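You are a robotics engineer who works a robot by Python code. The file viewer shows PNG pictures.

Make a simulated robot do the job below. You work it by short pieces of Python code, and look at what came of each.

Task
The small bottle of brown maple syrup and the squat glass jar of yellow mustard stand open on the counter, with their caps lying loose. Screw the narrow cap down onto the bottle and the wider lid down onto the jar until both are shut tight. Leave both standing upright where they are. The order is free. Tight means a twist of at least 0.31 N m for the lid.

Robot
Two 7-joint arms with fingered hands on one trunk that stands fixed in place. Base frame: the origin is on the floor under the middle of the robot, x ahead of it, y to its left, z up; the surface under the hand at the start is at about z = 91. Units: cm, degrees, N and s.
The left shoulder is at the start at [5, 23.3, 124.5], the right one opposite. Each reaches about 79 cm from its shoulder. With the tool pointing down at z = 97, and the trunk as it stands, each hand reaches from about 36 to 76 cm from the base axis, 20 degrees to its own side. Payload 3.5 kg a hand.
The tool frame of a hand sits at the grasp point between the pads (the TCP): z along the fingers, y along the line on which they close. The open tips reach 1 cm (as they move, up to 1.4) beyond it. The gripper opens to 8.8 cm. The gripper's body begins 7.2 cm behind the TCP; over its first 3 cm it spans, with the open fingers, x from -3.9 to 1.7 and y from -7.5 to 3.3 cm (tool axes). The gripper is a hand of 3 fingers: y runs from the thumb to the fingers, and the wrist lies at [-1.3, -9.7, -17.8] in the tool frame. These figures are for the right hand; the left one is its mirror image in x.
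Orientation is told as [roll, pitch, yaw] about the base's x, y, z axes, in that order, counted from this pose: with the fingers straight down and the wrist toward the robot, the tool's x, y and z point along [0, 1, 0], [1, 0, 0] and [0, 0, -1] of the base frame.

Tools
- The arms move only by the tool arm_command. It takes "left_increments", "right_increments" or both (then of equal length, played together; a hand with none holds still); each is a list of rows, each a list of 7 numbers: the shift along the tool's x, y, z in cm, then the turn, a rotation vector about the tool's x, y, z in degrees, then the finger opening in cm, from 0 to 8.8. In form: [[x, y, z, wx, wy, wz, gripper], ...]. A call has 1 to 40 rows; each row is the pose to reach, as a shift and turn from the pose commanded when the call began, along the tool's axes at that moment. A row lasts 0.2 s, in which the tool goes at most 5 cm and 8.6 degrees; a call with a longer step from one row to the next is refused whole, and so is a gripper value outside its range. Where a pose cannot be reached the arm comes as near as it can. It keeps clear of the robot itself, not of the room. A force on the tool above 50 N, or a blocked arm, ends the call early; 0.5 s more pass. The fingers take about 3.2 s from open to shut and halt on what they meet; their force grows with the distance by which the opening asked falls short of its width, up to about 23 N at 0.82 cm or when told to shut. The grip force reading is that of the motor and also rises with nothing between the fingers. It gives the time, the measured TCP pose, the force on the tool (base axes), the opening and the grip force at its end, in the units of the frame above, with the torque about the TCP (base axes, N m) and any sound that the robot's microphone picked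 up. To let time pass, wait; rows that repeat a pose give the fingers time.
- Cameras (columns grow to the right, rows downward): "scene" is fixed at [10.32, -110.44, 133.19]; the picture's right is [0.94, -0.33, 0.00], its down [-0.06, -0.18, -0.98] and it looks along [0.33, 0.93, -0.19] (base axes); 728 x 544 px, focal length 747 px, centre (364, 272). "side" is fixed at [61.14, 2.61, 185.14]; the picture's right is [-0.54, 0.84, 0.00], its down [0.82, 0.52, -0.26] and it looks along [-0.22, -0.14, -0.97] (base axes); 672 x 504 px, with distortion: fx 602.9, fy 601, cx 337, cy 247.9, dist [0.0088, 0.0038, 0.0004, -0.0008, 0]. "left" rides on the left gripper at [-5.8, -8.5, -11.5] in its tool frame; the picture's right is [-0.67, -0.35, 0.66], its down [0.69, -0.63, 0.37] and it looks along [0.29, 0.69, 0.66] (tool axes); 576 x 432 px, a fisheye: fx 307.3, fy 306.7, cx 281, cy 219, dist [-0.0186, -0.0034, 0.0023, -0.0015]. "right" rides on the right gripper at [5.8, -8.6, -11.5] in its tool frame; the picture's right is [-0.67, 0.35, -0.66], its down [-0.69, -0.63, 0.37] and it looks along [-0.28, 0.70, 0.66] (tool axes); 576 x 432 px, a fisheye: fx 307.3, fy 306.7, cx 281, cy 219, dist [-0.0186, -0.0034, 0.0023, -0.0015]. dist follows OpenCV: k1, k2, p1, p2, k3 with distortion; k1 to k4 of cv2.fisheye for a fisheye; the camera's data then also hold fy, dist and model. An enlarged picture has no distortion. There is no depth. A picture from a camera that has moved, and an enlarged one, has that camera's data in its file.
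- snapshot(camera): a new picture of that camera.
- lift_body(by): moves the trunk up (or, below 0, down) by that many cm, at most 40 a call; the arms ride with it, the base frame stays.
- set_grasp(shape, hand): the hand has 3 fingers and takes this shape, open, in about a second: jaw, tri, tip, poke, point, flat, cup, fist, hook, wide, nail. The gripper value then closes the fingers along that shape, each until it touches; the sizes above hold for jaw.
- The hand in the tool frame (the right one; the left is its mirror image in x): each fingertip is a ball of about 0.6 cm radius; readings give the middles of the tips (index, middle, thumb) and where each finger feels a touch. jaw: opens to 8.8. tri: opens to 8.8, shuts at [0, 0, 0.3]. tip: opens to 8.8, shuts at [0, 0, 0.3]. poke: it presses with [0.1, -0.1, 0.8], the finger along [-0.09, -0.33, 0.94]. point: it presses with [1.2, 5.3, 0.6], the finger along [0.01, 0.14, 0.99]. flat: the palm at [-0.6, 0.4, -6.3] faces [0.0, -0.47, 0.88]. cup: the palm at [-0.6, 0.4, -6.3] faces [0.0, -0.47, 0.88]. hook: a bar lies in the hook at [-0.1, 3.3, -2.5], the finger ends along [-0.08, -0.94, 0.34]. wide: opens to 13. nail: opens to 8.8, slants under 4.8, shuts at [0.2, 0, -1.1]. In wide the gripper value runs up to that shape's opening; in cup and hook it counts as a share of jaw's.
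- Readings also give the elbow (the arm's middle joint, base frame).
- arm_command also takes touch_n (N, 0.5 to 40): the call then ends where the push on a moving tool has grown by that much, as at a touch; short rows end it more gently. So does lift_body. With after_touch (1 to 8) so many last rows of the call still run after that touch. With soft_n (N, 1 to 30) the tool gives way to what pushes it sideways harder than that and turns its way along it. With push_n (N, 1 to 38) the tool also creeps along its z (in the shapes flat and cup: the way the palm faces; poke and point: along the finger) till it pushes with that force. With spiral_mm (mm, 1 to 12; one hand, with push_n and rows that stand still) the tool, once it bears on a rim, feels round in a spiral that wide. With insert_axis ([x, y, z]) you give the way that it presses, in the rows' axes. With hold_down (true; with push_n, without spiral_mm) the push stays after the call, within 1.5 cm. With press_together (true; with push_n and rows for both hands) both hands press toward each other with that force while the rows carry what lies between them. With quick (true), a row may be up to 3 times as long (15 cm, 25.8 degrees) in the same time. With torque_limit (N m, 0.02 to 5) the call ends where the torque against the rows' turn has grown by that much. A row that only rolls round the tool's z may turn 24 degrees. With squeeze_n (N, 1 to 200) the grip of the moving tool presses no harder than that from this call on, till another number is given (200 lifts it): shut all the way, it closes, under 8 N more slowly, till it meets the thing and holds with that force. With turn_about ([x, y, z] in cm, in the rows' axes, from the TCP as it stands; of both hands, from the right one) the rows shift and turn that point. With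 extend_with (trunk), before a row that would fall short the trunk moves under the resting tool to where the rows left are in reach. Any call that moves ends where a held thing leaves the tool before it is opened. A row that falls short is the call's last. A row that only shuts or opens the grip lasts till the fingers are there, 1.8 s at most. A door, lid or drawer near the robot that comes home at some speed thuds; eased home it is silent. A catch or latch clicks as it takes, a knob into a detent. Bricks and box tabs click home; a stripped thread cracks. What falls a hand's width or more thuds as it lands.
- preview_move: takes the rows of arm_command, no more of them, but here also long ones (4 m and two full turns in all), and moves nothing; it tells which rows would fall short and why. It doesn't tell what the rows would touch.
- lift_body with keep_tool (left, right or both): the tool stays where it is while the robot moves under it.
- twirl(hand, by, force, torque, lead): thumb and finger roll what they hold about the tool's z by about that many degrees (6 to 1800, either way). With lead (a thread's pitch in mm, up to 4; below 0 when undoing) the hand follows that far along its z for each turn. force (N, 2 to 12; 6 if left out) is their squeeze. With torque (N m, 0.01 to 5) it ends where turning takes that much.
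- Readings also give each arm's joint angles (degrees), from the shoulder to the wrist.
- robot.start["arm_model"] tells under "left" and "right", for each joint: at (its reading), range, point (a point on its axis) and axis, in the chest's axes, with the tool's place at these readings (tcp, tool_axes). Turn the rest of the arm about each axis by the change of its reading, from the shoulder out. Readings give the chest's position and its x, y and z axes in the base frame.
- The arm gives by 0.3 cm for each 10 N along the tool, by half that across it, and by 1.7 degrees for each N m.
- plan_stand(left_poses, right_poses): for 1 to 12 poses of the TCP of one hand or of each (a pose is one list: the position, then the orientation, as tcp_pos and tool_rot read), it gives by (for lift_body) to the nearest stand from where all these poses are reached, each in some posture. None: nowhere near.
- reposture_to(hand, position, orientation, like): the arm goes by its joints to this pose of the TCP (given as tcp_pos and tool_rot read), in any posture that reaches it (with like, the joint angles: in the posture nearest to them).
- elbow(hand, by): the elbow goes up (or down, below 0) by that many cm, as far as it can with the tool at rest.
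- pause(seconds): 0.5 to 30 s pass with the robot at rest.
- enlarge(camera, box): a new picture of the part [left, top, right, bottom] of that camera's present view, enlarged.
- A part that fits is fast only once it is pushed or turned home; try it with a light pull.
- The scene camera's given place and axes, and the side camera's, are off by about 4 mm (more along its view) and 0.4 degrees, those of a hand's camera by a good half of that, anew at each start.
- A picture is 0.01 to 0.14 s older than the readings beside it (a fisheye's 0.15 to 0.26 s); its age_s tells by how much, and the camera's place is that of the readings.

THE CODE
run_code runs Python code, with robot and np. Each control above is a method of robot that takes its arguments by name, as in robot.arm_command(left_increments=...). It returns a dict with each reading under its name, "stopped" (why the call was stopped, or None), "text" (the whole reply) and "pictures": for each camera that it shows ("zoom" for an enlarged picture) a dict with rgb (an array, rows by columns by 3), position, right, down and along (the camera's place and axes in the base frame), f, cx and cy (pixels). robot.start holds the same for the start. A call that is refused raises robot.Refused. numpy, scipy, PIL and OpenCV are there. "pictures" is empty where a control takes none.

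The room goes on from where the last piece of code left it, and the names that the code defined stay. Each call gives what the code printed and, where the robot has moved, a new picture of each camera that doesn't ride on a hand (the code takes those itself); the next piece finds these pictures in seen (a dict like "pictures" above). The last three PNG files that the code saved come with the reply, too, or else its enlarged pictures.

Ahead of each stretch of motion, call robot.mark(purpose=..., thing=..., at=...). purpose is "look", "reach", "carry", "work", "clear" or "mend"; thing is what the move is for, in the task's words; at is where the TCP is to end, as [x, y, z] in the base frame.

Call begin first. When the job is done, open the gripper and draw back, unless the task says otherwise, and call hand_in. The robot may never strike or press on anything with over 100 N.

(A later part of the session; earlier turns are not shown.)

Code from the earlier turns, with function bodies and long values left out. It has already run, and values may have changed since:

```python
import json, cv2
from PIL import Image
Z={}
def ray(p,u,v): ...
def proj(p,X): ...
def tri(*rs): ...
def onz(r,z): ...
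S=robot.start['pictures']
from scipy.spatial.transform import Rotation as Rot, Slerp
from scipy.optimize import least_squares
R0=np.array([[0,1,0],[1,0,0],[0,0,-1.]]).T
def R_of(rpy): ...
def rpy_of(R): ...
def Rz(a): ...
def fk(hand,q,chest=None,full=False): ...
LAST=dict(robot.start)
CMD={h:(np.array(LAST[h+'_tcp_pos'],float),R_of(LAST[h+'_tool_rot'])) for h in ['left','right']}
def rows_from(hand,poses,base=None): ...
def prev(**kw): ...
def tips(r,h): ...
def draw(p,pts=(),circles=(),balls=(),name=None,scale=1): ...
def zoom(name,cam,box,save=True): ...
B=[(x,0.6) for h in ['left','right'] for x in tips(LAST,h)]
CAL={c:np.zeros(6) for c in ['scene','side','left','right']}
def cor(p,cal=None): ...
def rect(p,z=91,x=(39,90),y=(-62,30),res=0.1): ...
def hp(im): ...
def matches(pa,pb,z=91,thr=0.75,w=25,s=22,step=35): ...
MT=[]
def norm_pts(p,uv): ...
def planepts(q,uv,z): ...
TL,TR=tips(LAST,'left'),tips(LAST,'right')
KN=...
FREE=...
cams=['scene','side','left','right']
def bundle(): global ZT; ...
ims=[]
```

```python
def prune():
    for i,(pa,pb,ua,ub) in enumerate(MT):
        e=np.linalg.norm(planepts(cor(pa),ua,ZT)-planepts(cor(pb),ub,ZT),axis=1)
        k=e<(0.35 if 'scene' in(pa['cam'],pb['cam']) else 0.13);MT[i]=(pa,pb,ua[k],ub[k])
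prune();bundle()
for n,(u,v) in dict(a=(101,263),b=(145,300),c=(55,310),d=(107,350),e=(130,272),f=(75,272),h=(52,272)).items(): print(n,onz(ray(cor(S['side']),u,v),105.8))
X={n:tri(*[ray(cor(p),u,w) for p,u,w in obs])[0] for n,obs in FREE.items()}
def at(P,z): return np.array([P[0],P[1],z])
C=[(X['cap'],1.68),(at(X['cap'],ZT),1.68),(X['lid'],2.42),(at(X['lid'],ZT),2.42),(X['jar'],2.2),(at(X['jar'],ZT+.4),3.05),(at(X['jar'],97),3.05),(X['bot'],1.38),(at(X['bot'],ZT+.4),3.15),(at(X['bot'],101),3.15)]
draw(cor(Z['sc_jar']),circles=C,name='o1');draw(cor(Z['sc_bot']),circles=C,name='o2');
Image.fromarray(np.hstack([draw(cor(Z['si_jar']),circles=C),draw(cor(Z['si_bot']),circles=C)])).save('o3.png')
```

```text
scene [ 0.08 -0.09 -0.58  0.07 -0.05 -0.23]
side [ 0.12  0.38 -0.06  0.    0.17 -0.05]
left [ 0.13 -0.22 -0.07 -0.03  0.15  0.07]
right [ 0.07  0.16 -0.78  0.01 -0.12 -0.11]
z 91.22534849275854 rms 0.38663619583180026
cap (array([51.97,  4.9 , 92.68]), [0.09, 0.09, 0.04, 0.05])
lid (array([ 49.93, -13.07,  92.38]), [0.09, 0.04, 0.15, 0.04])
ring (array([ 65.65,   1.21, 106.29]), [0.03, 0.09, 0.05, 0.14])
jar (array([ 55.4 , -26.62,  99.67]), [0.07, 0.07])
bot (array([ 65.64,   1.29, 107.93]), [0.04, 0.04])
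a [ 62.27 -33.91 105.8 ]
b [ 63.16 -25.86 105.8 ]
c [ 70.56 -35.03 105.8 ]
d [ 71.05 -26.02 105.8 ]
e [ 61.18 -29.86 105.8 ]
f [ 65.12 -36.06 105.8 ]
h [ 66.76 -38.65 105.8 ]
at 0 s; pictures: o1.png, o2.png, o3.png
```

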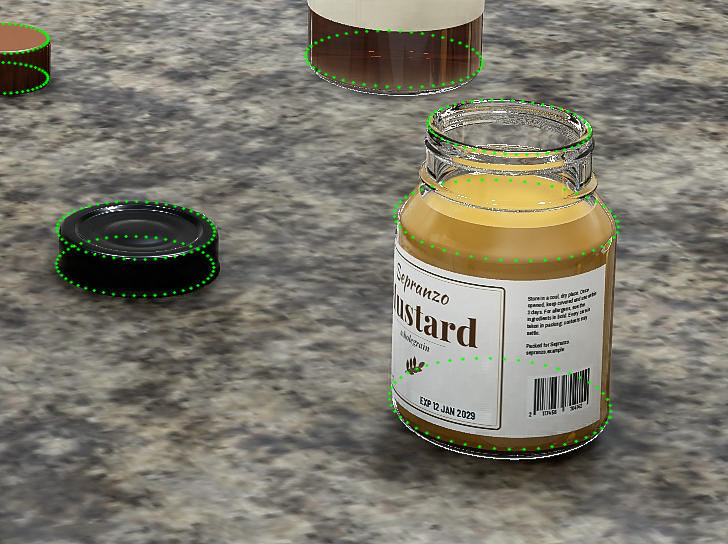

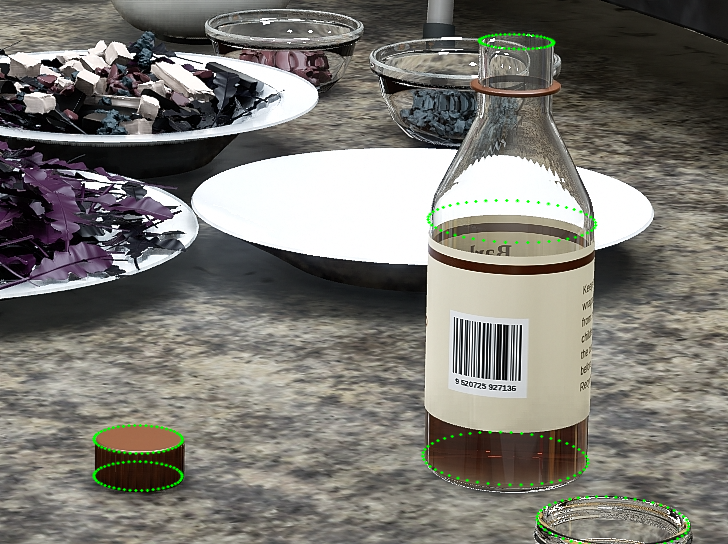

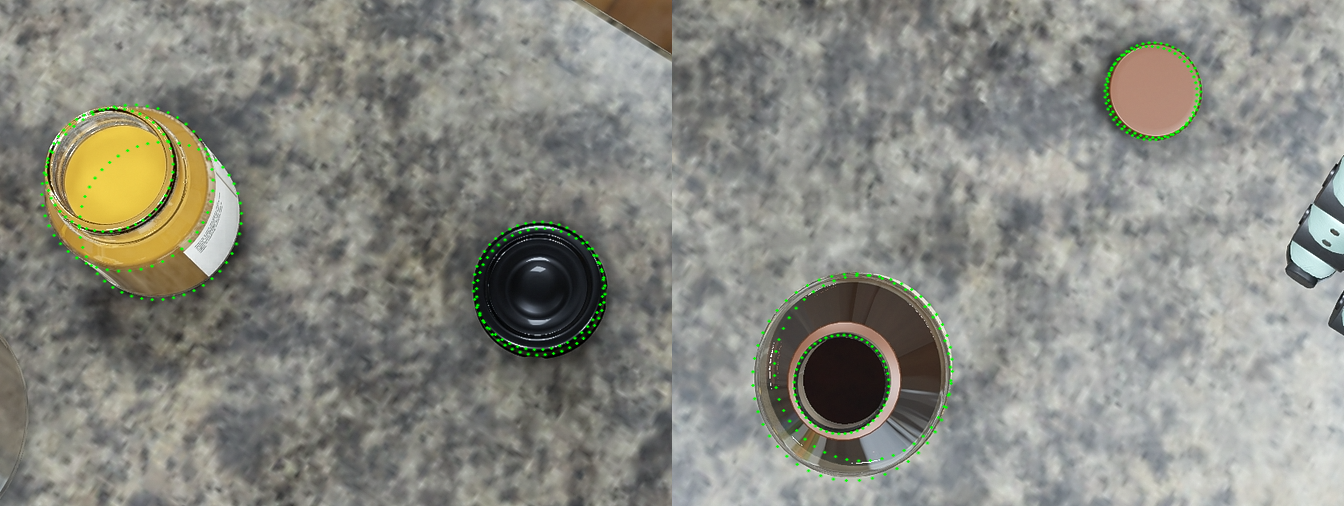

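```python
from scipy.interpolate import PchipInterpolator
def pose(h,r=None):
    r=r or LAST;return np.array(r[h+'_tcp_pos'],float),R_of(r[h+'_tool_rot'])
def show(r,hands=('left','right')):
    print('t',r.get('time_s'),'stopped:',r['stopped'])
    for l in r['text'].split('\n'):
        if l.startswith(('time_s','chest axes','trunk')): continue
        if any(l.startswith(h+'_') for h in ('left','right') if h not in hands): continue
        print('  ',l)
def sync(*hs):
    for h in hs: CMD[h]=pose(h)
robot.mark(purpose='reach',thing='wider lid',at=[49.9,-13.1,92.6])
r=robot.lift_body(by=-12);LAST=r;show(r);sync('left','right');print(r['chest axes'])
```

```text
t 2.0 stopped: None
   left_tcp_pos: [51.79, 9.2, 117.79]
   left_tool_rot: [-0.2, 0.0, 0.0]
   left_ft_force: [-0.5, 0.2, -0.2]
   left_ft_torque: [-0.01, -0.01, 0.02]
   left_gripper_width: 8.76
   left_grip_force: 0.1
   left_shape: jaw
   left_fingertips: [[-0.44, 4.86, 0.23], [0.9, 4.99, 0.37], [-0.03, -4.93, 0.16]]
   left_joint angles: [130.0, 60.6, -76.4, 99.7, 124.6, -107.2, 102.7]
   left_elbow: [30.55, 36.22, 128.36]
   right_tcp_pos: [41.39, -29.91, 118.21]
   right_tool_rot: [0.1, -0.1, 0.2]
   right_ft_force: [-0.6, -0.5, -0.4]
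   right_ft_torque: [0.0, -0.01, 0.01]
   right_gripper_width: 8.77
   right_grip_force: 0.0
   right_shape: jaw
   right_fingertips: [[0.56, 4.88, 0.22], [-0.85, 5.01, 0.37], [-0.02, -5.01, 0.06]]
   right_joint angles: [100.3, 100.2, -39.9, 119.9, 139.6, -116.3, 88.2]
   right_elbow: [16.67, -50.78, 121.41]
   chest position: [3.31, -0.01, 109.62]
[[0.9791, 0.0002, -0.2036], [0.0, 1.0, 0.0008], [0.2036, -0.0008, 0.9791]]
at 2 s; pictures: scene, side
```

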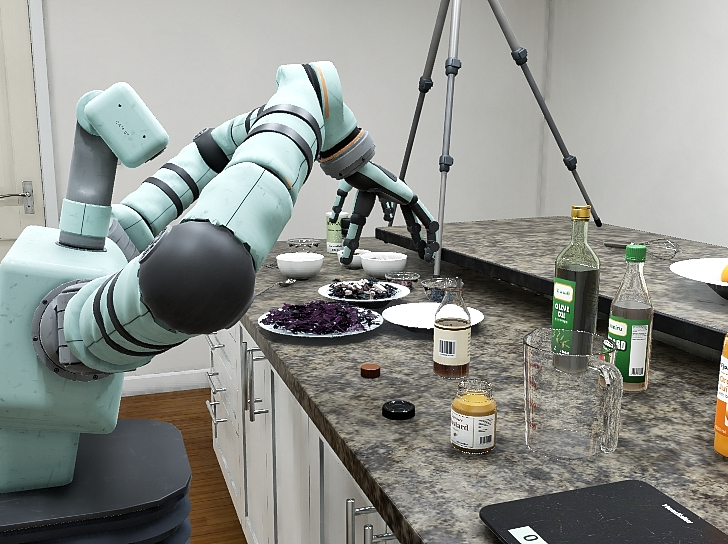

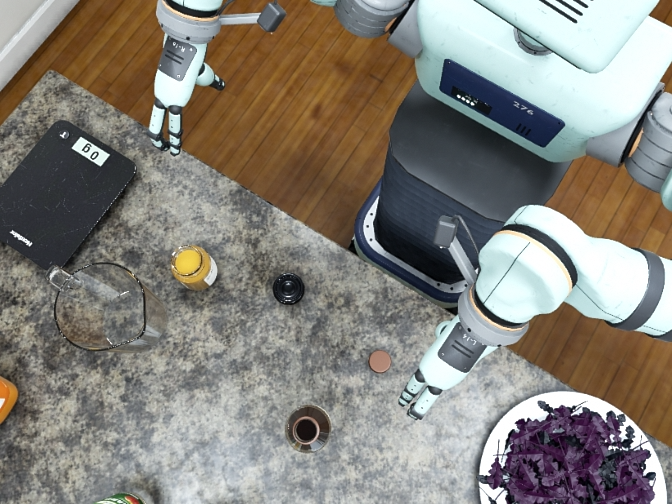

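```python
CH=(np.array(LAST['chest position']),np.array(LAST['chest axes']).T)
def Rside(al,th):
    a,t=np.radians([al,th]);z=np.array([np.cos(a)*np.cos(t),np.sin(a)*np.cos(t),-np.sin(t)]);y=np.array([-np.sin(a),np.cos(a),0])
    return np.array([np.cross(y,z),y,z]).T
def Rd(a): return Rz(a)@R0
JAR=X['jar'].copy();BOT=X['bot'].copy();LID=X['lid'].copy();CAP=X['cap'].copy()
RJ=Rside(-70,22);print(rpy_of(RJ))
HJ=at(JAR,94.4);dJ=np.array([np.cos(np.radians(-70)),np.sin(np.radians(-70)),0])
preJ=at(HJ-dJ*28,102);print(preJ)
for y0 in [120,100]:
    Rr=[(at(LID,98),Rd(y0),7),(at(LID,92.6),Rd(y0),7),(at(JAR,102),Rd(y0),5),(at(JAR,100),Rd(y0),5)]+[(at(JAR,99.9),Rd(a),5) for a in range(y0-10,-160,-10)]
    Ll=[(preJ,RJ,8.8),(preJ,RJ,8.8),(preJ,RJ,8.8)]+[(HJ,RJ,8.8)]*(len(Rr)-3)
    prev(left=Ll,right=Rr)
prev(right=[(at(BOT,108),Rd(a),8) for a in range(20,130,10)])
prev(right=[(at(BOT,108),Rd(a),8) for a in range(20,-100,-10)])
prev(right=[(at(CAP,92.6),Rd(a),8) for a in range(20,130,10)])
prev(left=[(at(BOT,108),Rd(a),8) for a in range(-20,100,10)])
prev(left=[(at(BOT,108),Rd(a),8) for a in range(-20,-130,-10)]);
def snap(c):
    p=robot.snapshot(camera=c)['pictures'][c];p['cam']=c;return p
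S2={c:snap(c) for c in cams}
```

```text
[-68.   0.  20.]
[ 45.82  -0.31 102.  ]
right hand would fall short: row 3, 4, 5, 28, 29, 30, 31 (row 3: joint 5 at its end (1 is at the shoulder); short by 6.1 cm and 0.0 degrees; another posture of the arm reaches the last pose; with extend_with the robot looks for a place from which the rows are in reach)
left fingertips at the last pose, as now bent (base frame): [[60.1, -25.0, 94.8], [60.0, -24.6, 93.5], [50.7, -28.1, 94.4]]
right fingertips at the last pose, as now bent (base frame): [[51.4, -29.4, 99.7], [50.6, -28.2, 99.6], [59.7, -24.0, 99.8]]
right hand would fall short: row 26, 27, 28, 29 (row 26: joint 3, 7 at its end (1 is at the shoulder); short by 0.2 cm and 11.0 degrees; another posture of the arm reaches the last pose; with extend_with the robot looks for a place from which the rows are in reach)
left fingertips at the last pose, as now bent (base frame): [[60.1, -25.0, 94.8], [60.0, -24.6, 93.5], [50.7, -28.1, 94.4]]
right fingertips at the last pose, as now bent (base frame): [[51.4, -29.4, 99.7], [50.6, -28.2, 99.6], [59.7, -24.0, 99.8]]
right hand would fall short: row 7, 8, 9, 10, 11 (row 7: the arm is stretched; short by 0.1 cm and 4.0 degrees; no clear posture reaches the last pose from here; with extend_with the robot looks for a place from which the rows are in reach)
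right fingertips at the last pose, as now bent (base frame): [[62.8, 5.4, 107.8], [64.0, 6.2, 107.6], [68.2, -2.9, 107.9]]
right hand would fall short: row 6, 7, 8, 9, 10, 11, 12 (row 6: the arm would meet the other arm; short by 0.0 cm and 12.0 degrees; no clear posture reaches the last pose from here; with extend_with the robot looks for a place from which the rows are in reach)
right fingertips at the last pose, as now bent (base frame): [[66.2, -3.5, 107.8], [64.8, -3.6, 107.7], [65.7, 6.4, 107.8]]
every row is in reach
right fingertips at the last pose, as now bent (base frame): [[49.1, 9.0, 92.4], [50.3, 9.8, 92.3], [54.5, 0.7, 92.5]]
left hand would fall short: row 9, 10, 11, 12 (row 9: the arm is stretched; short by 0.1 cm and 8.0 degrees; no clear posture reaches the last pose from here; with extend_with the robot looks for a place from which the rows are in reach)
left fingertips at the last pose, as now bent (base frame): [[66.1, 6.4, 107.9], [64.7, 6.5, 107.8], [65.6, -3.5, 108.0]]
left hand would fall short: row 8, 9, 10, 11 (row 8: the arm is stretched; short by 0.1 cm and 10.0 degrees; no clear posture reaches the last pose from here; with extend_with the robot looks for a place from which the rows are in reach)
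left fingertips at the last pose, as now bent (base frame): [[62.7, -2.5, 107.9], [63.9, -3.2, 107.8], [68.1, 5.9, 108.0]]
at 2 s; pictures: scene, side
```

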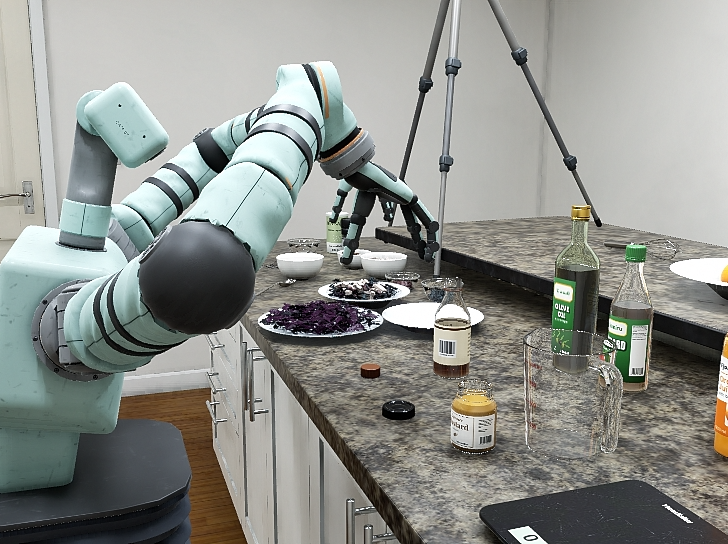

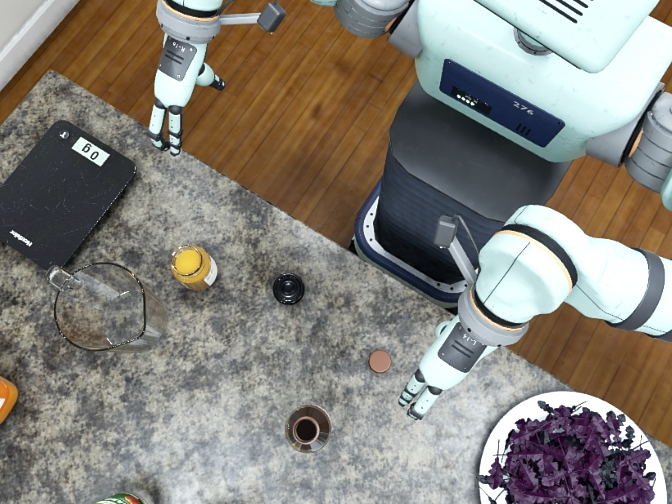

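```python
GR={'left':8.8,'right':8.8}
def path(h,wps,n,ts=None,ease=True):
    "smooth path from the commanded pose through waypoints (P,R,g) in n rows"
    P0,Rb=CMD[h];Ps=np.array([P0]+[w[0] for w in wps],float);Rs=[Rb]+[w[1] for w in wps];gs=[GR[h]]+[w[2] for w in wps]
    if ts is None:
        d=[max(np.linalg.norm(Ps[i+1]-Ps[i])/4,np.degrees(Rot.from_matrix(Rs[i].T@Rs[i+1]).magnitude())/8,1e-3) for i in range(len(wps))]
        ts=np.cumsum(d)/sum(d)
    ts=np.r_[0,ts];u=np.arange(1,n+1)/n
    if ease:
        a=0.25;vm=1/(1-a)
        u=np.where(u<a,vm*u*u/(2*a),np.where(u>1-a,1-vm*(1-u)**2/(2*a),vm*(u-a/2)))
    u=np.clip(u,0,ts[-1])
    Pp=PchipInterpolator(ts,Ps)(u);Rp=Slerp(ts,Rot.from_matrix(Rs))(u).as_matrix();g=np.interp(u,ts,gs)
    return list(zip(Pp,Rp,g))
def chk(h,ps):
    P,R=CMD[h];m=[0,0]
    for p,r,g in ps:
        m=[max(m[0],np.linalg.norm(p-P)),max(m[1],np.degrees(Rot.from_matrix(R.T@r).magnitude()))];P,R=p,r
    return np.round(m,2)
def go(left=None,right=None,quiet=False,**kw):
    global LAST
    d={h:p for h,p in (('left',left),('right',right)) if p}
    r=robot.arm_command(**{h+'_increments':rows_from(h,p) for h,p in d.items()},**kw);LAST=r
    for c,p in r['pictures'].items(): p['cam']=c
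    for h,p in d.items():
        GR[h]=p[-1][2]
        if r['stopped'] or 'push_n' in kw or 'soft_n' in kw: sync(h)
        else: CMD[h]=(np.array(p[-1][0],float),p[-1][1])
    if not quiet: show(r)
    return r
preJ=np.array([46.5,1,102.])
gl=at(LID,0)-Rd(90)@np.array([-0.1,0,0])
pr=path('right',[(at(gl+[-2,-3,0],106),Rd(70),7.2),(at(gl,96),Rd(90),6.4)],16,ts=[0.7,1])
pl=path('left',[(preJ,RJ,8.8)],16)
print(chk('right',pr),chk('left',pl));prev(left=pl,right=pr)
r=go(left=pl,right=pr)
print(r['pictures'].keys())
S3={c:snap(c) for c in cams}
draw(cor(S3['right']),circles=C,pts=tips(LAST,'right'),name='r',scale=2);draw(cor(S3['left']),circles=C,pts=np.r_[tips(LAST,'right'),tips(LAST,'left')],name='l',scale=2);
```

```text
[2.81 8.31] [1.55 5.86]
every row is in reach
left fingertips at the last pose, as now bent (base frame): [[51.2, 2.6, 102.5], [51.1, 3.0, 101.1], [41.8, -0.5, 102.0]]
right fingertips at the last pose, as now bent (base frame): [[49.3, -8.0, 95.8], [50.7, -7.9, 95.7], [49.8, -17.9, 95.9]]
t 6.4 stopped: None
   left_tcp_pos: [46.47, 1.19, 102.02]
   left_tool_rot: [-67.7, 0.1, 19.8]
   left_ft_force: [0.2, 0.5, 0.0]
   left_ft_torque: [-0.02, -0.04, 0.05]
   left_gripper_width: 8.76
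   left_grip_force: 0.0
   left_shape: jaw
   left_fingertips: [[-0.44, 4.86, 0.23], [0.9, 4.99, 0.37], [-0.03, -4.93, 0.16]]
   left_joint angles: [68.2, 55.7, -54.8, 142.5, 39.0, -84.6, 172.1]
   left_elbow: [31.97, 42.25, 103.08]
   right_tcp_pos: [49.66, -12.9, 96.1]
   right_tool_rot: [0.1, 0.0, 89.8]
   right_ft_force: [-0.3, -0.1, -0.3]
   right_ft_torque: [0.0, 0.02, 0.0]
   right_gripper_width: 5.73
   right_grip_force: 0.0
   right_shape: jaw
   right_fingertips: [[0.5, 3.44, 0.55], [-0.89, 3.4, 0.34], [0.12, -2.59, 0.3]]
   right_joint angles: [67.6, 53.7, -32.9, 101.1, 130.5, -100.4, -3.0]
   right_elbow: [32.11, -41.66, 103.14]
   left joints allow a turn about the tool's z of: [70.0, -20.0]
   right joints allow a turn about the tool's z of: [130.0, -40.0]
   chest position: [3.44, -0.28, 110.01]
dict_keys([])
at 7 s; pictures: scene, side, r.png, l.png
```

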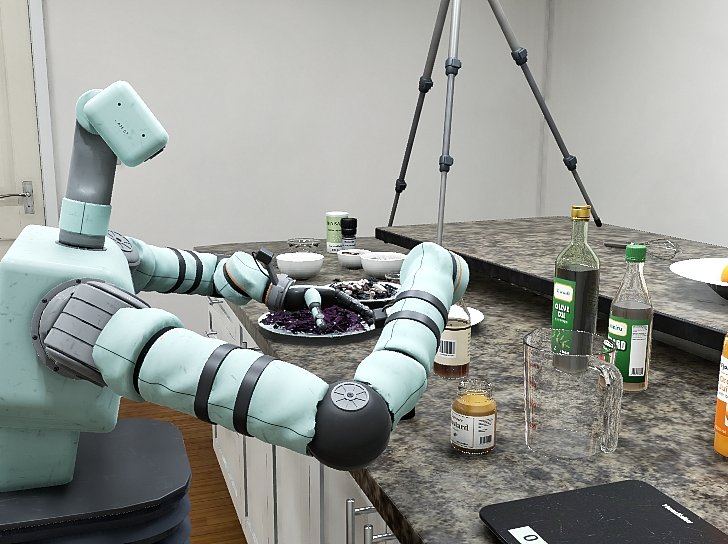

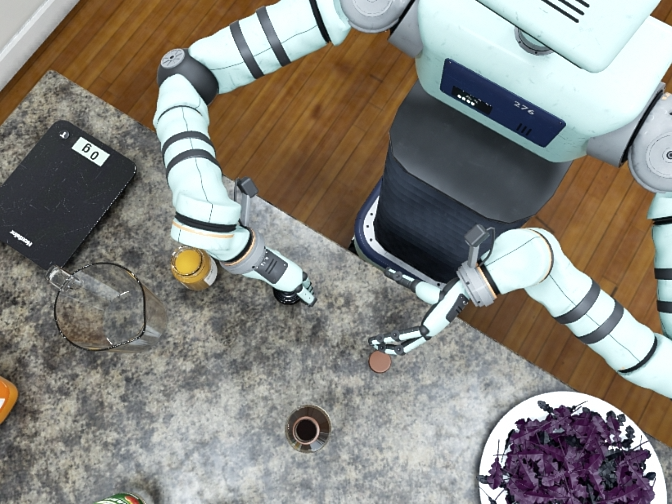

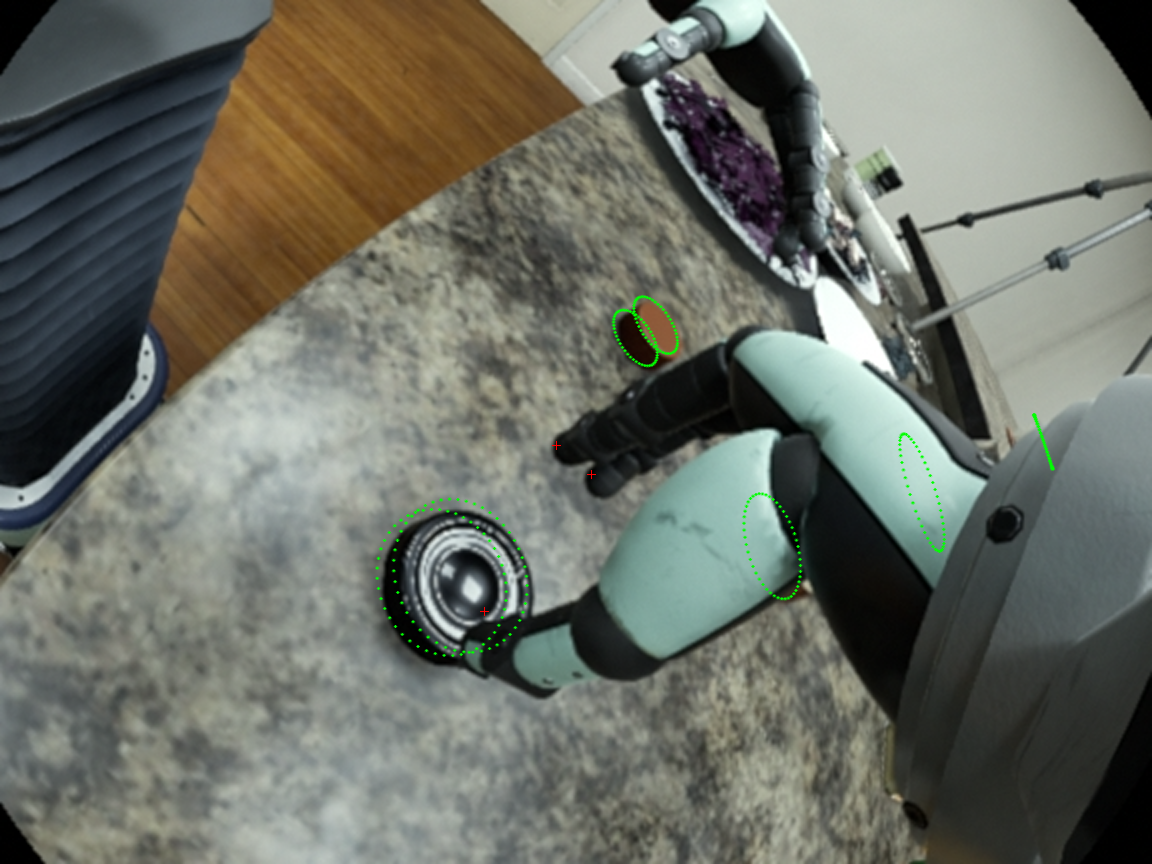

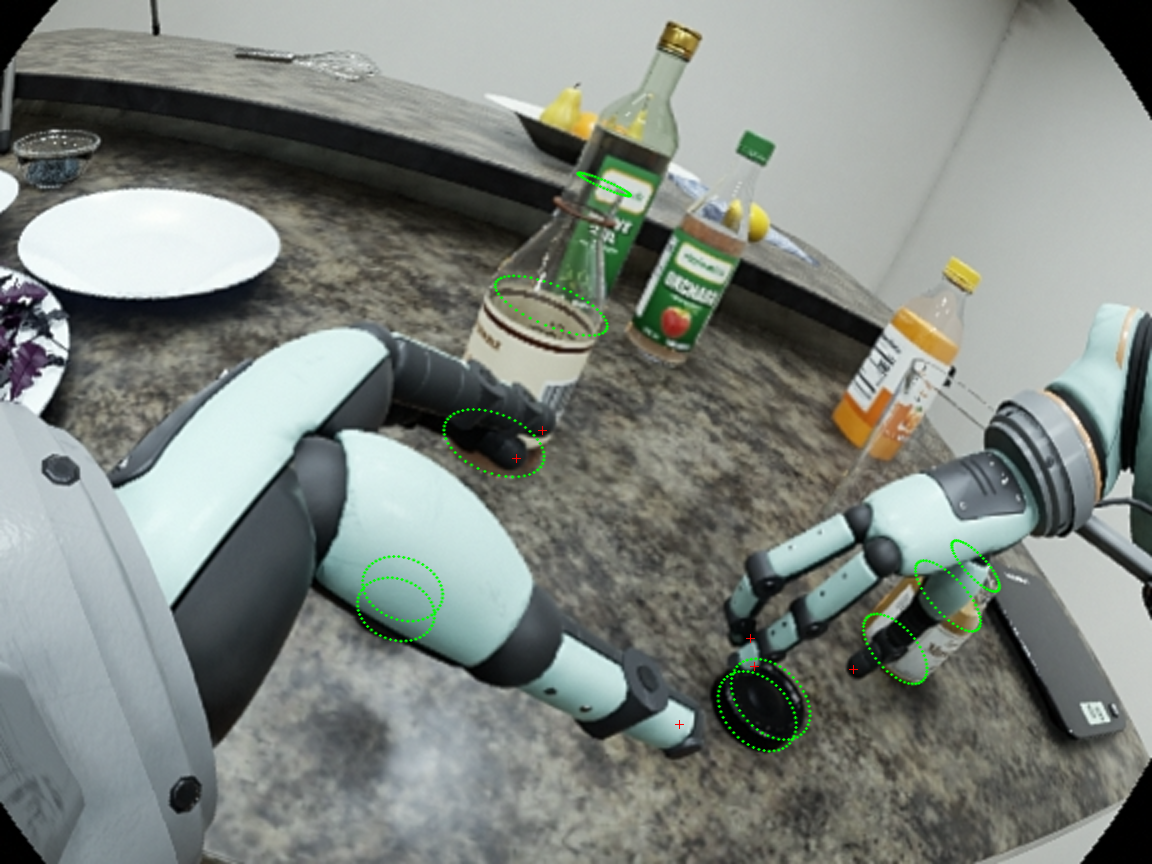

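```python
r=robot.snapshot(camera='right');print(r['text']);print({a:b for a,b in r['pictures']['right'].items() if a!='rgb'})
for nm,SS,rr in [('S',S,robot.start),('S3',S3,LAST)]:
    for h in ['left','right']:
        P,R=pose(h,rr);print(nm,h,R.T@(SS[h]['position']-P),R.T@SS[h]['along']*100)
S3={c:snap(c) for c in cams}
p=zoom('r3','right',[170,190,370,360],0);draw(p,balls=[(x,.6) for x in tips(LAST,'right')],name='r3',scale=2)
p=zoom('l3','left',[330,280,470,385],0);draw(cor(p),balls=[(x,.6) for x in tips(LAST,'right')],name='l3',scale=2);
print({a:b for a,b in Z['r3'].items() if a!='rgb'})
```

```text
taken
{'position': array([ 43.96, -21.45, 107.46]), 'right': array([0.67, 0.35, 0.65]), 'down': array([ 0.68, -0.63, -0.37]), 'along': array([ 0.29,  0.69, -0.66]), 'f': 307.3, 'cx': 281.0, 'cy': 219.0, 'fy': 306.7, 'dist': array([-0.02, -0.  ,  0.  , -0.  ]), 'model': 'fisheye', 'age_s': 0.232}
S left [ -5.81  -8.59 -11.43] [28.68 69.45 66.  ]
S right [  5.95  -8.49 -11.46] [-28.5   69.35  66.16]
S3 left [ -5.73  -8.57 -11.68] [28.47 69.47 66.04]
S3 right [  5.69  -8.57 -11.35] [-28.46  69.47  66.06]
{'position': array([ 43.96, -21.45, 107.46]), 'right': array([0.67, 0.35, 0.65]), 'down': array([ 0.68, -0.63, -0.37]), 'along': array([ 0.29,  0.69, -0.66]), 'f': 781.9, 'cx': 322.2, 'cy': 121.5, 'age_s': 0.232, 'cam': 'right'}
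at 7 s; pictures: r3.png, l3.png
```

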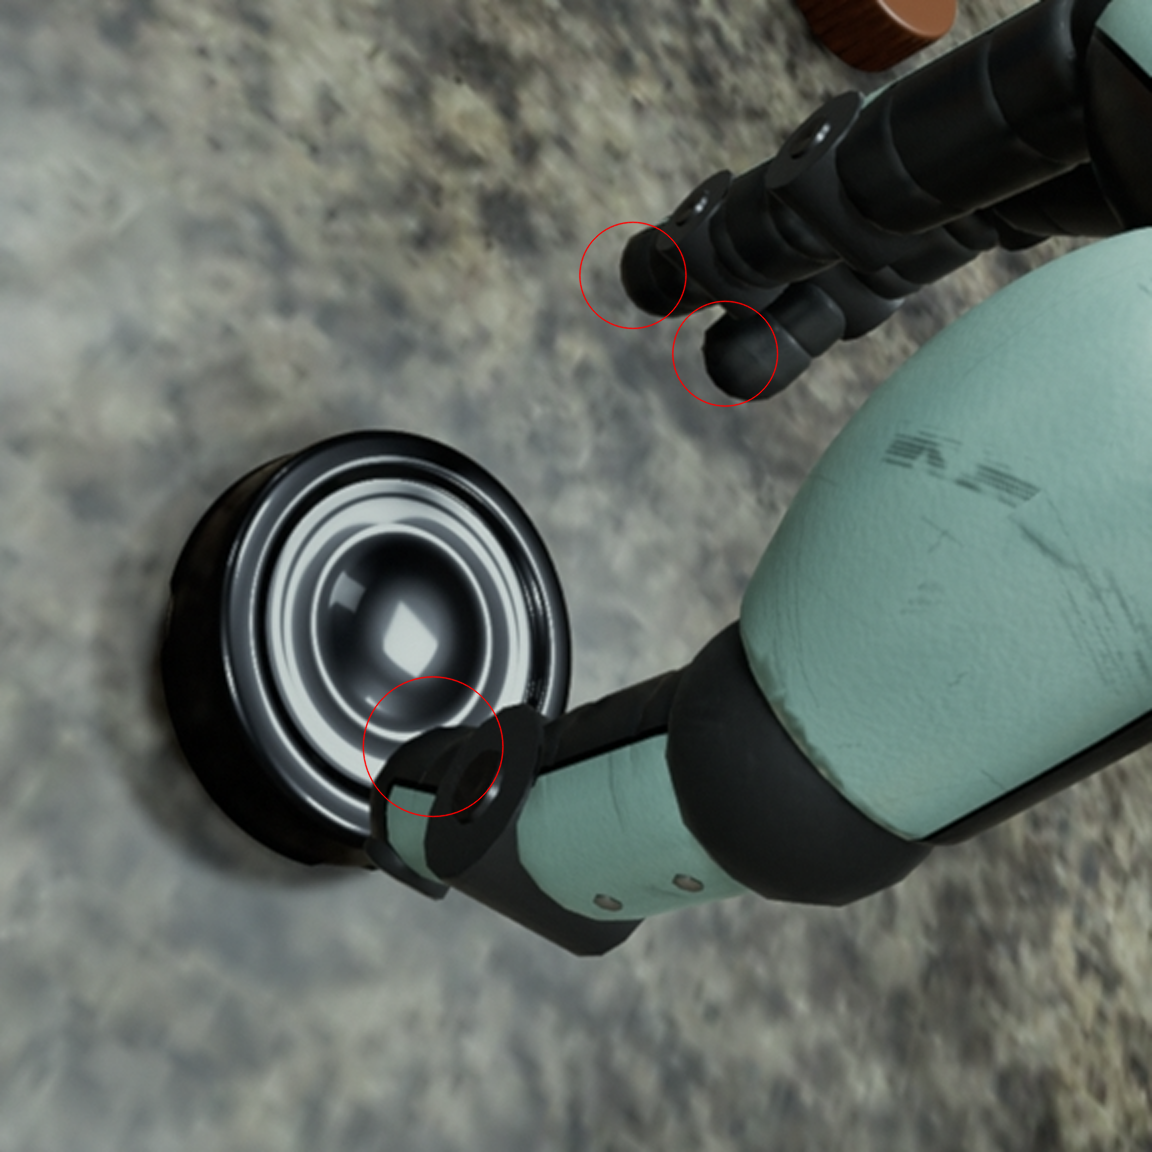

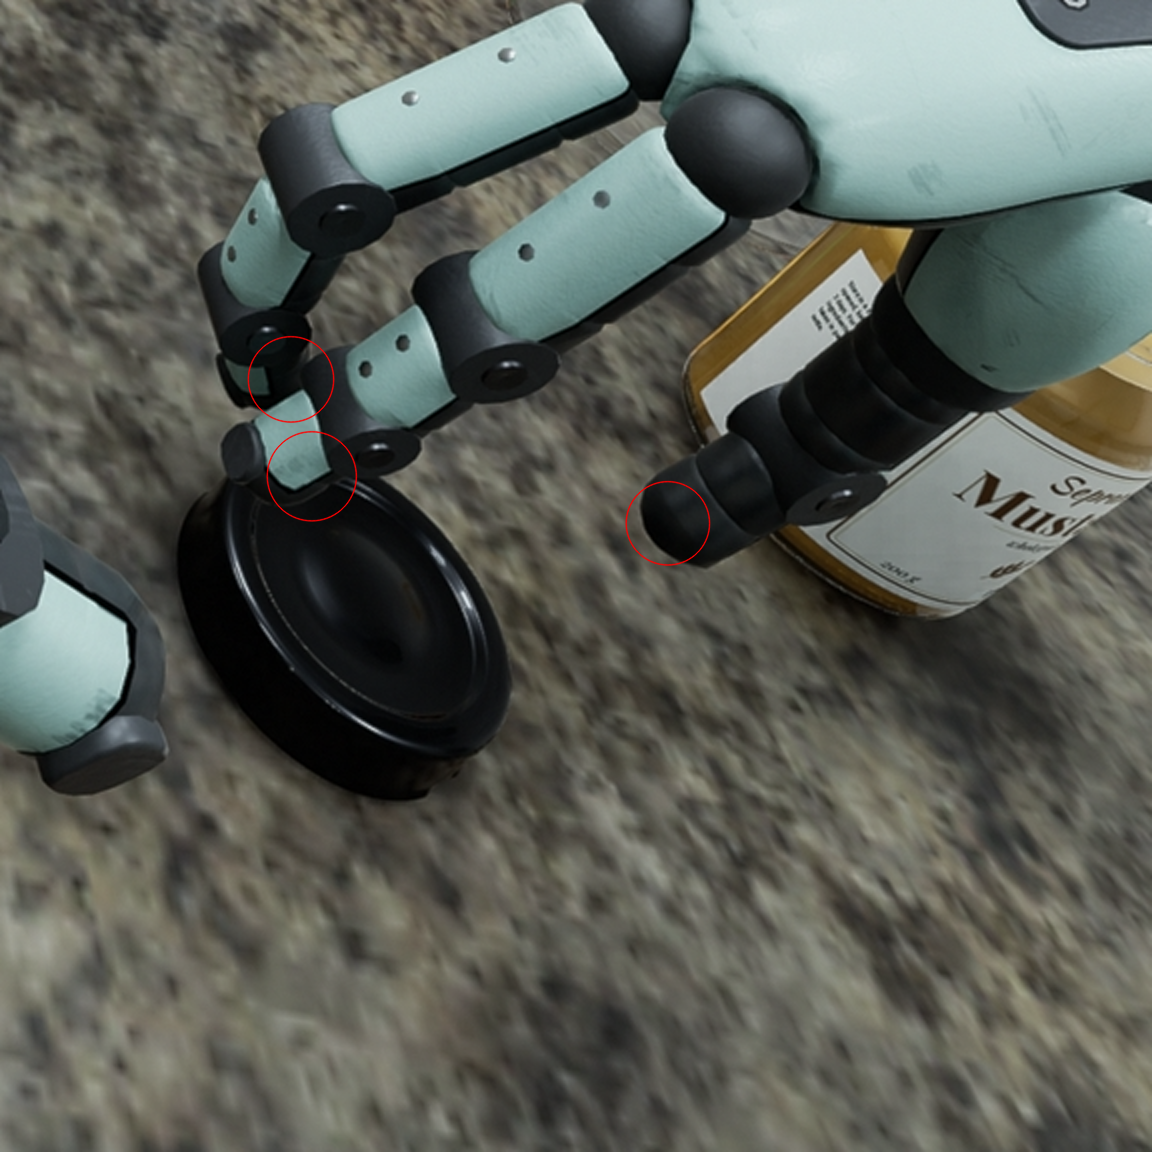

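```python
DP={}
def key(p): return (p['cam'],)+tuple(np.round(p['position'],2))
def cor(p,cal=None,dp=None):
    d=(cal or CAL)[p['cam']]
    A=np.array([p['right'],p['down'],p['along']]).T
    U,_,Vt=np.linalg.svd(A);A=U@Vt
    e=(DP if dp is None else dp).get(key(p),np.zeros(6));d=d+e
    q=dict(p);q['position']=np.array(p['position'])+A@d[:3]
    A2=A@Rot.from_rotvec(d[3:],degrees=True).as_matrix()
    q['right'],q['down'],q['along']=A2.T
    return q
def addm(p,thr=.75):
    m=matches(S['side'],p,z=ZT,thr=thr,step=25)
    if len(m)<5: print('few',len(m));return
    e=np.array([x[2] for x in m]);k=np.linalg.norm(e-np.median(e,0),axis=1)<0.6
    print(p['cam'],len(m),k.sum(),np.median(e,0))
    MT.append((S['side'],p,np.array([x[0] for x in m])[k],np.array([x[1] for x in m])[k]))
def bundle(verbose=True):
    global ZT,X
    ks=sorted({key(p) for m in MT for p in m[:2] if p['cam'] in('left','right')})
    def un(v): return {c:v[6*i:6*i+6] for i,c in enumerate(cams)},v[24],{k:v[25+6*i:31+6*i] for i,k in enumerate(ks)}
    def f(v):
        cal,z,dp=un(v);r=[[(z-91)/0.5]]
        for c in cams: r.append(cal[c]/(np.array([.4,.4,.8,.4,.4,.4])*(1 if c in('scene','side') else .55)))
        for k in ks: r.append(dp[k]/0.07)
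        for pa,pb,ua,ub in MT:
            sg=0.25 if 'scene' in(pa['cam'],pb['cam']) else 0.1
            r.append(((planepts(cor(pa,cal,dp),ua,z)-planepts(cor(pb,cal,dp),ub,z))[:,:2]/sg).ravel())
        for p,uv,Xk in KN:
            o,d=ray(cor(p,cal,dp),*uv);r.append(np.cross(Xk-o,d)/0.15)
        for n,obs in FREE.items():
            rs=[ray(cor(p,cal,dp),u,w) for p,u,w in obs];Xk,_=tri(*rs)
            for o,d in rs: r.append(np.cross(Xk-o,d)/0.08)
        return np.concatenate(r)
    s=least_squares(f,np.r_[np.concatenate([CAL[c] for c in cams]),ZT,np.concatenate([DP.get(k,np.zeros(6)) for k in ks])],loss='soft_l1',max_nfev=15)
    cal,ZT,dp=un(s.x);CAL.update(cal);DP.update(dp)
    X={n:tri(*[ray(cor(p),u,w) for p,u,w in obs])[0] for n,obs in FREE.items()}
    if verbose:
        print(CAL);print(DP);print('z',ZT,'rms',np.sqrt(np.mean(s.fun**2)))
        for n,obs in FREE.items(): print(n,tri(*[ray(cor(p),u,w) for p,u,w in obs]))
for SS in (S2,S3):
    for h in('left','right'): addm(SS[h])
CAMT={'right':np.array([5.8,-8.55,-11.5]),'left':np.array([-5.8,-8.55,-11.5])}
def campose(p,r=None):
    h=p['cam'];R=pose(h,r)[1];return p['position']-R@CAMT[h],R
P,R=campose(S3['right']);T3=P+np.array(LAST['right_fingertips'])@R.T
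KN+=[(Z['r3'],(334,136),T3[0]),(Z['r3'],(375,176),T3[1])]
FREE['lid']+=[(Z['r3'],201,316),(Z['l3'],186,301)]
bundle(False);prune();bundle()
def circ():
    return [(X['cap'],1.68),(at(X['cap'],ZT),1.68),(X['lid'],2.35),(at(X['lid'],ZT),2.42),(X['jar'],2.2),(at(X['jar'],ZT+.4),3.),(at(X['jar'],97),3.),(X['bot'],1.38),(at(X['bot'],ZT+.4),3.1),(at(X['bot'],101),3.1)]
C=circ()
draw(cor(Z['r3']),circles=C,balls=[(x,.6) for x in T3],name='r3',scale=1.5);draw(cor(Z['l3']),circles=C,balls=[(x,.6) for x in T3],name='l3',scale=1.5);
```

```text
left 153 151 [ 0.08 -0.2   0.  ]
right 173 162 [ 0.03 -0.08  0.  ]
left 121 120 [-0.    0.41  0.  ]
right 39 39 [ 0.32 -0.14  0.  ]
{'scene': array([-0.02, -0.03, -0.81,  0.05,  0.01, -0.22]), 'side': array([ 0.15,  0.53, -0.1 ,  0.01,  0.17,  0.  ]), 'left': array([ 0.18, -0.16,  0.18, -0.08,  0.17,  0.17]), 'right': array([-0.09,  0.06, -0.6 ,  0.  , -0.15, -0.05])}
{('left', np.float64(35.5), np.float64(6.42), np.float64(111.77)): array([ 0.24,  0.06, -0.  , -0.02, -0.03,  0.01]), ('left', np.float64(43.11), np.float64(3.54), np.float64(129.32)): array([ 0.  , -0.03,  0.19, -0.05,  0.04,  0.07]), ('left', np.float64(43.25), np.float64(3.61), np.float64(141.21)): array([-0.09, -0.03, -0.1 ,  0.06,  0.01, -0.05]), ('right', np.float64(32.98), np.float64(-24.01), np.float64(129.76)): array([-0.05,  0.01,  0.22, -0.01, -0.09,  0.01]), ('right', np.float64(33.1), np.float64(-23.96), np.float64(141.59)): array([ 0.08,  0.08, -0.1 , -0.02,  0.04, -0.03]), ('right', np.float64(43.96), np.float64(-21.45), np.float64(107.46)): array([-0.02, -0.1 , -0.02,  0.04,  0.01,  0.01])}
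z 91.02759126316262 rms 0.33166954886779104
cap (array([52.07,  5.01, 92.49]), [0.08, 0.09, 0.04, 0.06])
lid (array([ 49.98, -13.06,  92.21]), [0.08, 0.1, 0.14, 0.08, 0.09, 0.18])
ring (array([ 65.77,   1.29, 106.14]), [0.02, 0.09, 0.05, 0.14])
jar (array([ 55.48, -26.58,  99.51]), [0.07, 0.07])
bot (array([ 65.76,   1.37, 107.79]), [0.04, 0.04])
at 7 s; pictures: r3.png, l3.png
```

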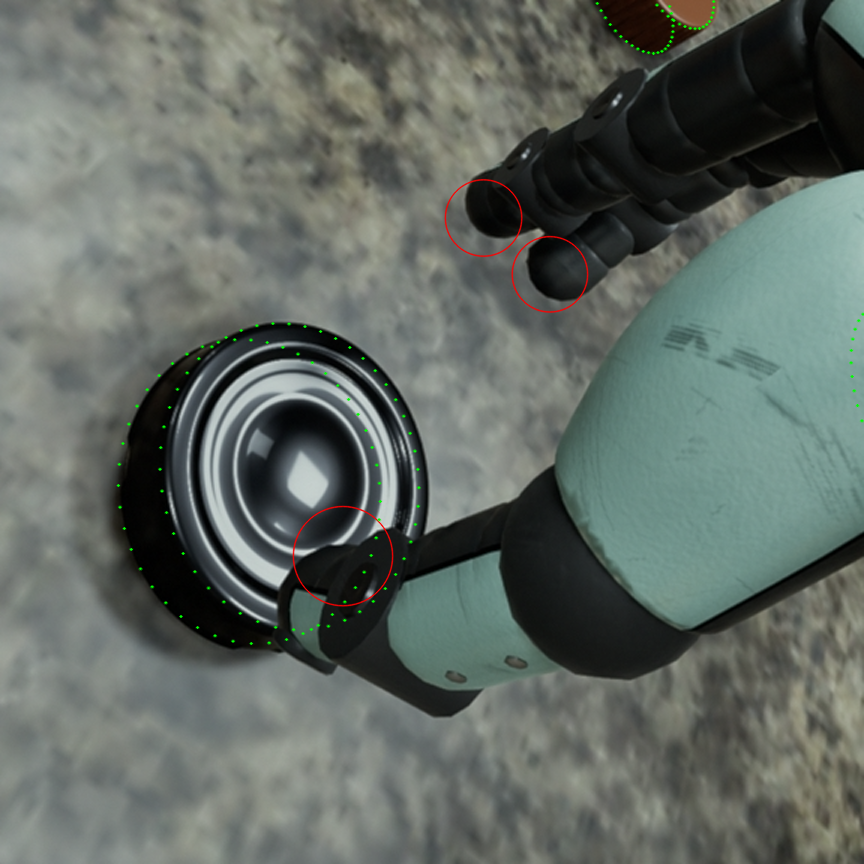

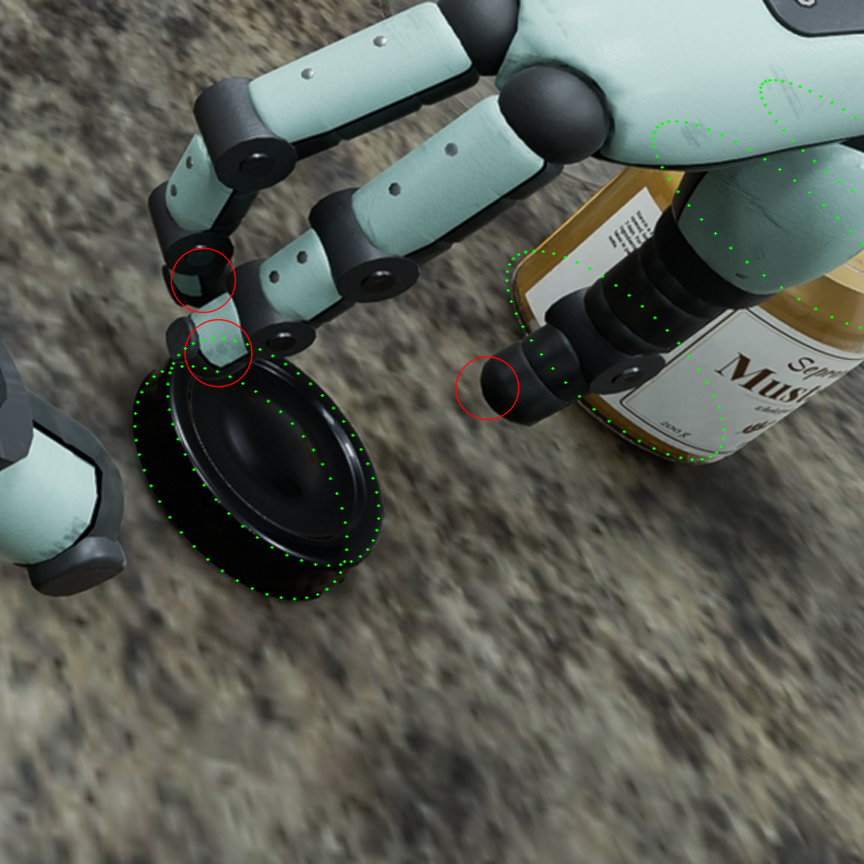

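```python
JAR=X['jar'].copy();BOT=X['bot'].copy();LID=X['lid'].copy();CAP=X['cap'].copy()
CMD['right']=(np.array([49.74,-12.94,96.03]),CMD['right'][1])
g=np.array([49.8,-13.2,0]);R=Rd(90)
ps=[(at(g,z),R,7.0) for z in [95.6,95.1,94.6,94.1,93.6,93.2,92.9,92.7,92.55,92.42,92.3,92.2,92.1,92.0]]
r=go(right=ps,touch_n=2.0)
p=zoom('r4','right',[170,190,370,360],0);draw(cor(p),balls=[(x,.6) for x in tips(LAST,'right')],name='r4',scale=1.5)
p=zoom('l4','left',[320,300,450,400],0);draw(cor(p),name='l4',scale=1.5);
print(campose(Z['r4'])[0])
```

```text
t 9.8 stopped: None
   left_tcp_pos: [46.48, 1.2, 102.01]
   left_tool_rot: [-67.7, 0.1, 19.8]
   left_ft_force: [0.3, 0.2, 0.5]
   left_ft_torque: [0.02, -0.02, 0.0]
   left_gripper_width: 8.76
   left_grip_force: 0.0
   left_shape: jaw
   left_fingertips: [[-0.44, 4.86, 0.23], [0.9, 4.99, 0.37], [-0.03, -4.93, 0.16]]
   left_joint angles: [68.1, 55.7, -54.8, 142.5, 39.0, -84.5, 172.1]
   left_elbow: [31.97, 42.25, 103.08]
   right_tcp_pos: [49.97, -13.14, 92.09]
   right_tool_rot: [0.1, 0.0, 89.8]
   right_ft_force: [-0.2, -0.8, -0.2]
   right_ft_torque: [-0.02, -0.02, -0.01]
   right_gripper_width: 7.38
   right_grip_force: 0.1
   right_shape: jaw
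   right_fingertips: [[0.54, 4.03, 0.51], [-0.88, 4.12, 0.28], [-0.04, -4.16, 0.31]]
   right_touch: [[0.47, 4.0, 0.98], -, -]
   right_joint angles: [62.5, 52.1, -32.9, 100.7, 125.8, -97.9, -7.4]
   right_elbow: [31.37, -42.08, 100.64]
   right joints allow a turn about the tool's z of: [130.0, -50.0]
   chest position: [3.44, -0.27, 110.01]
[ 49.95 -13.33  92.02]
at 10 s; pictures: scene, side, r4.png, l4.png
```

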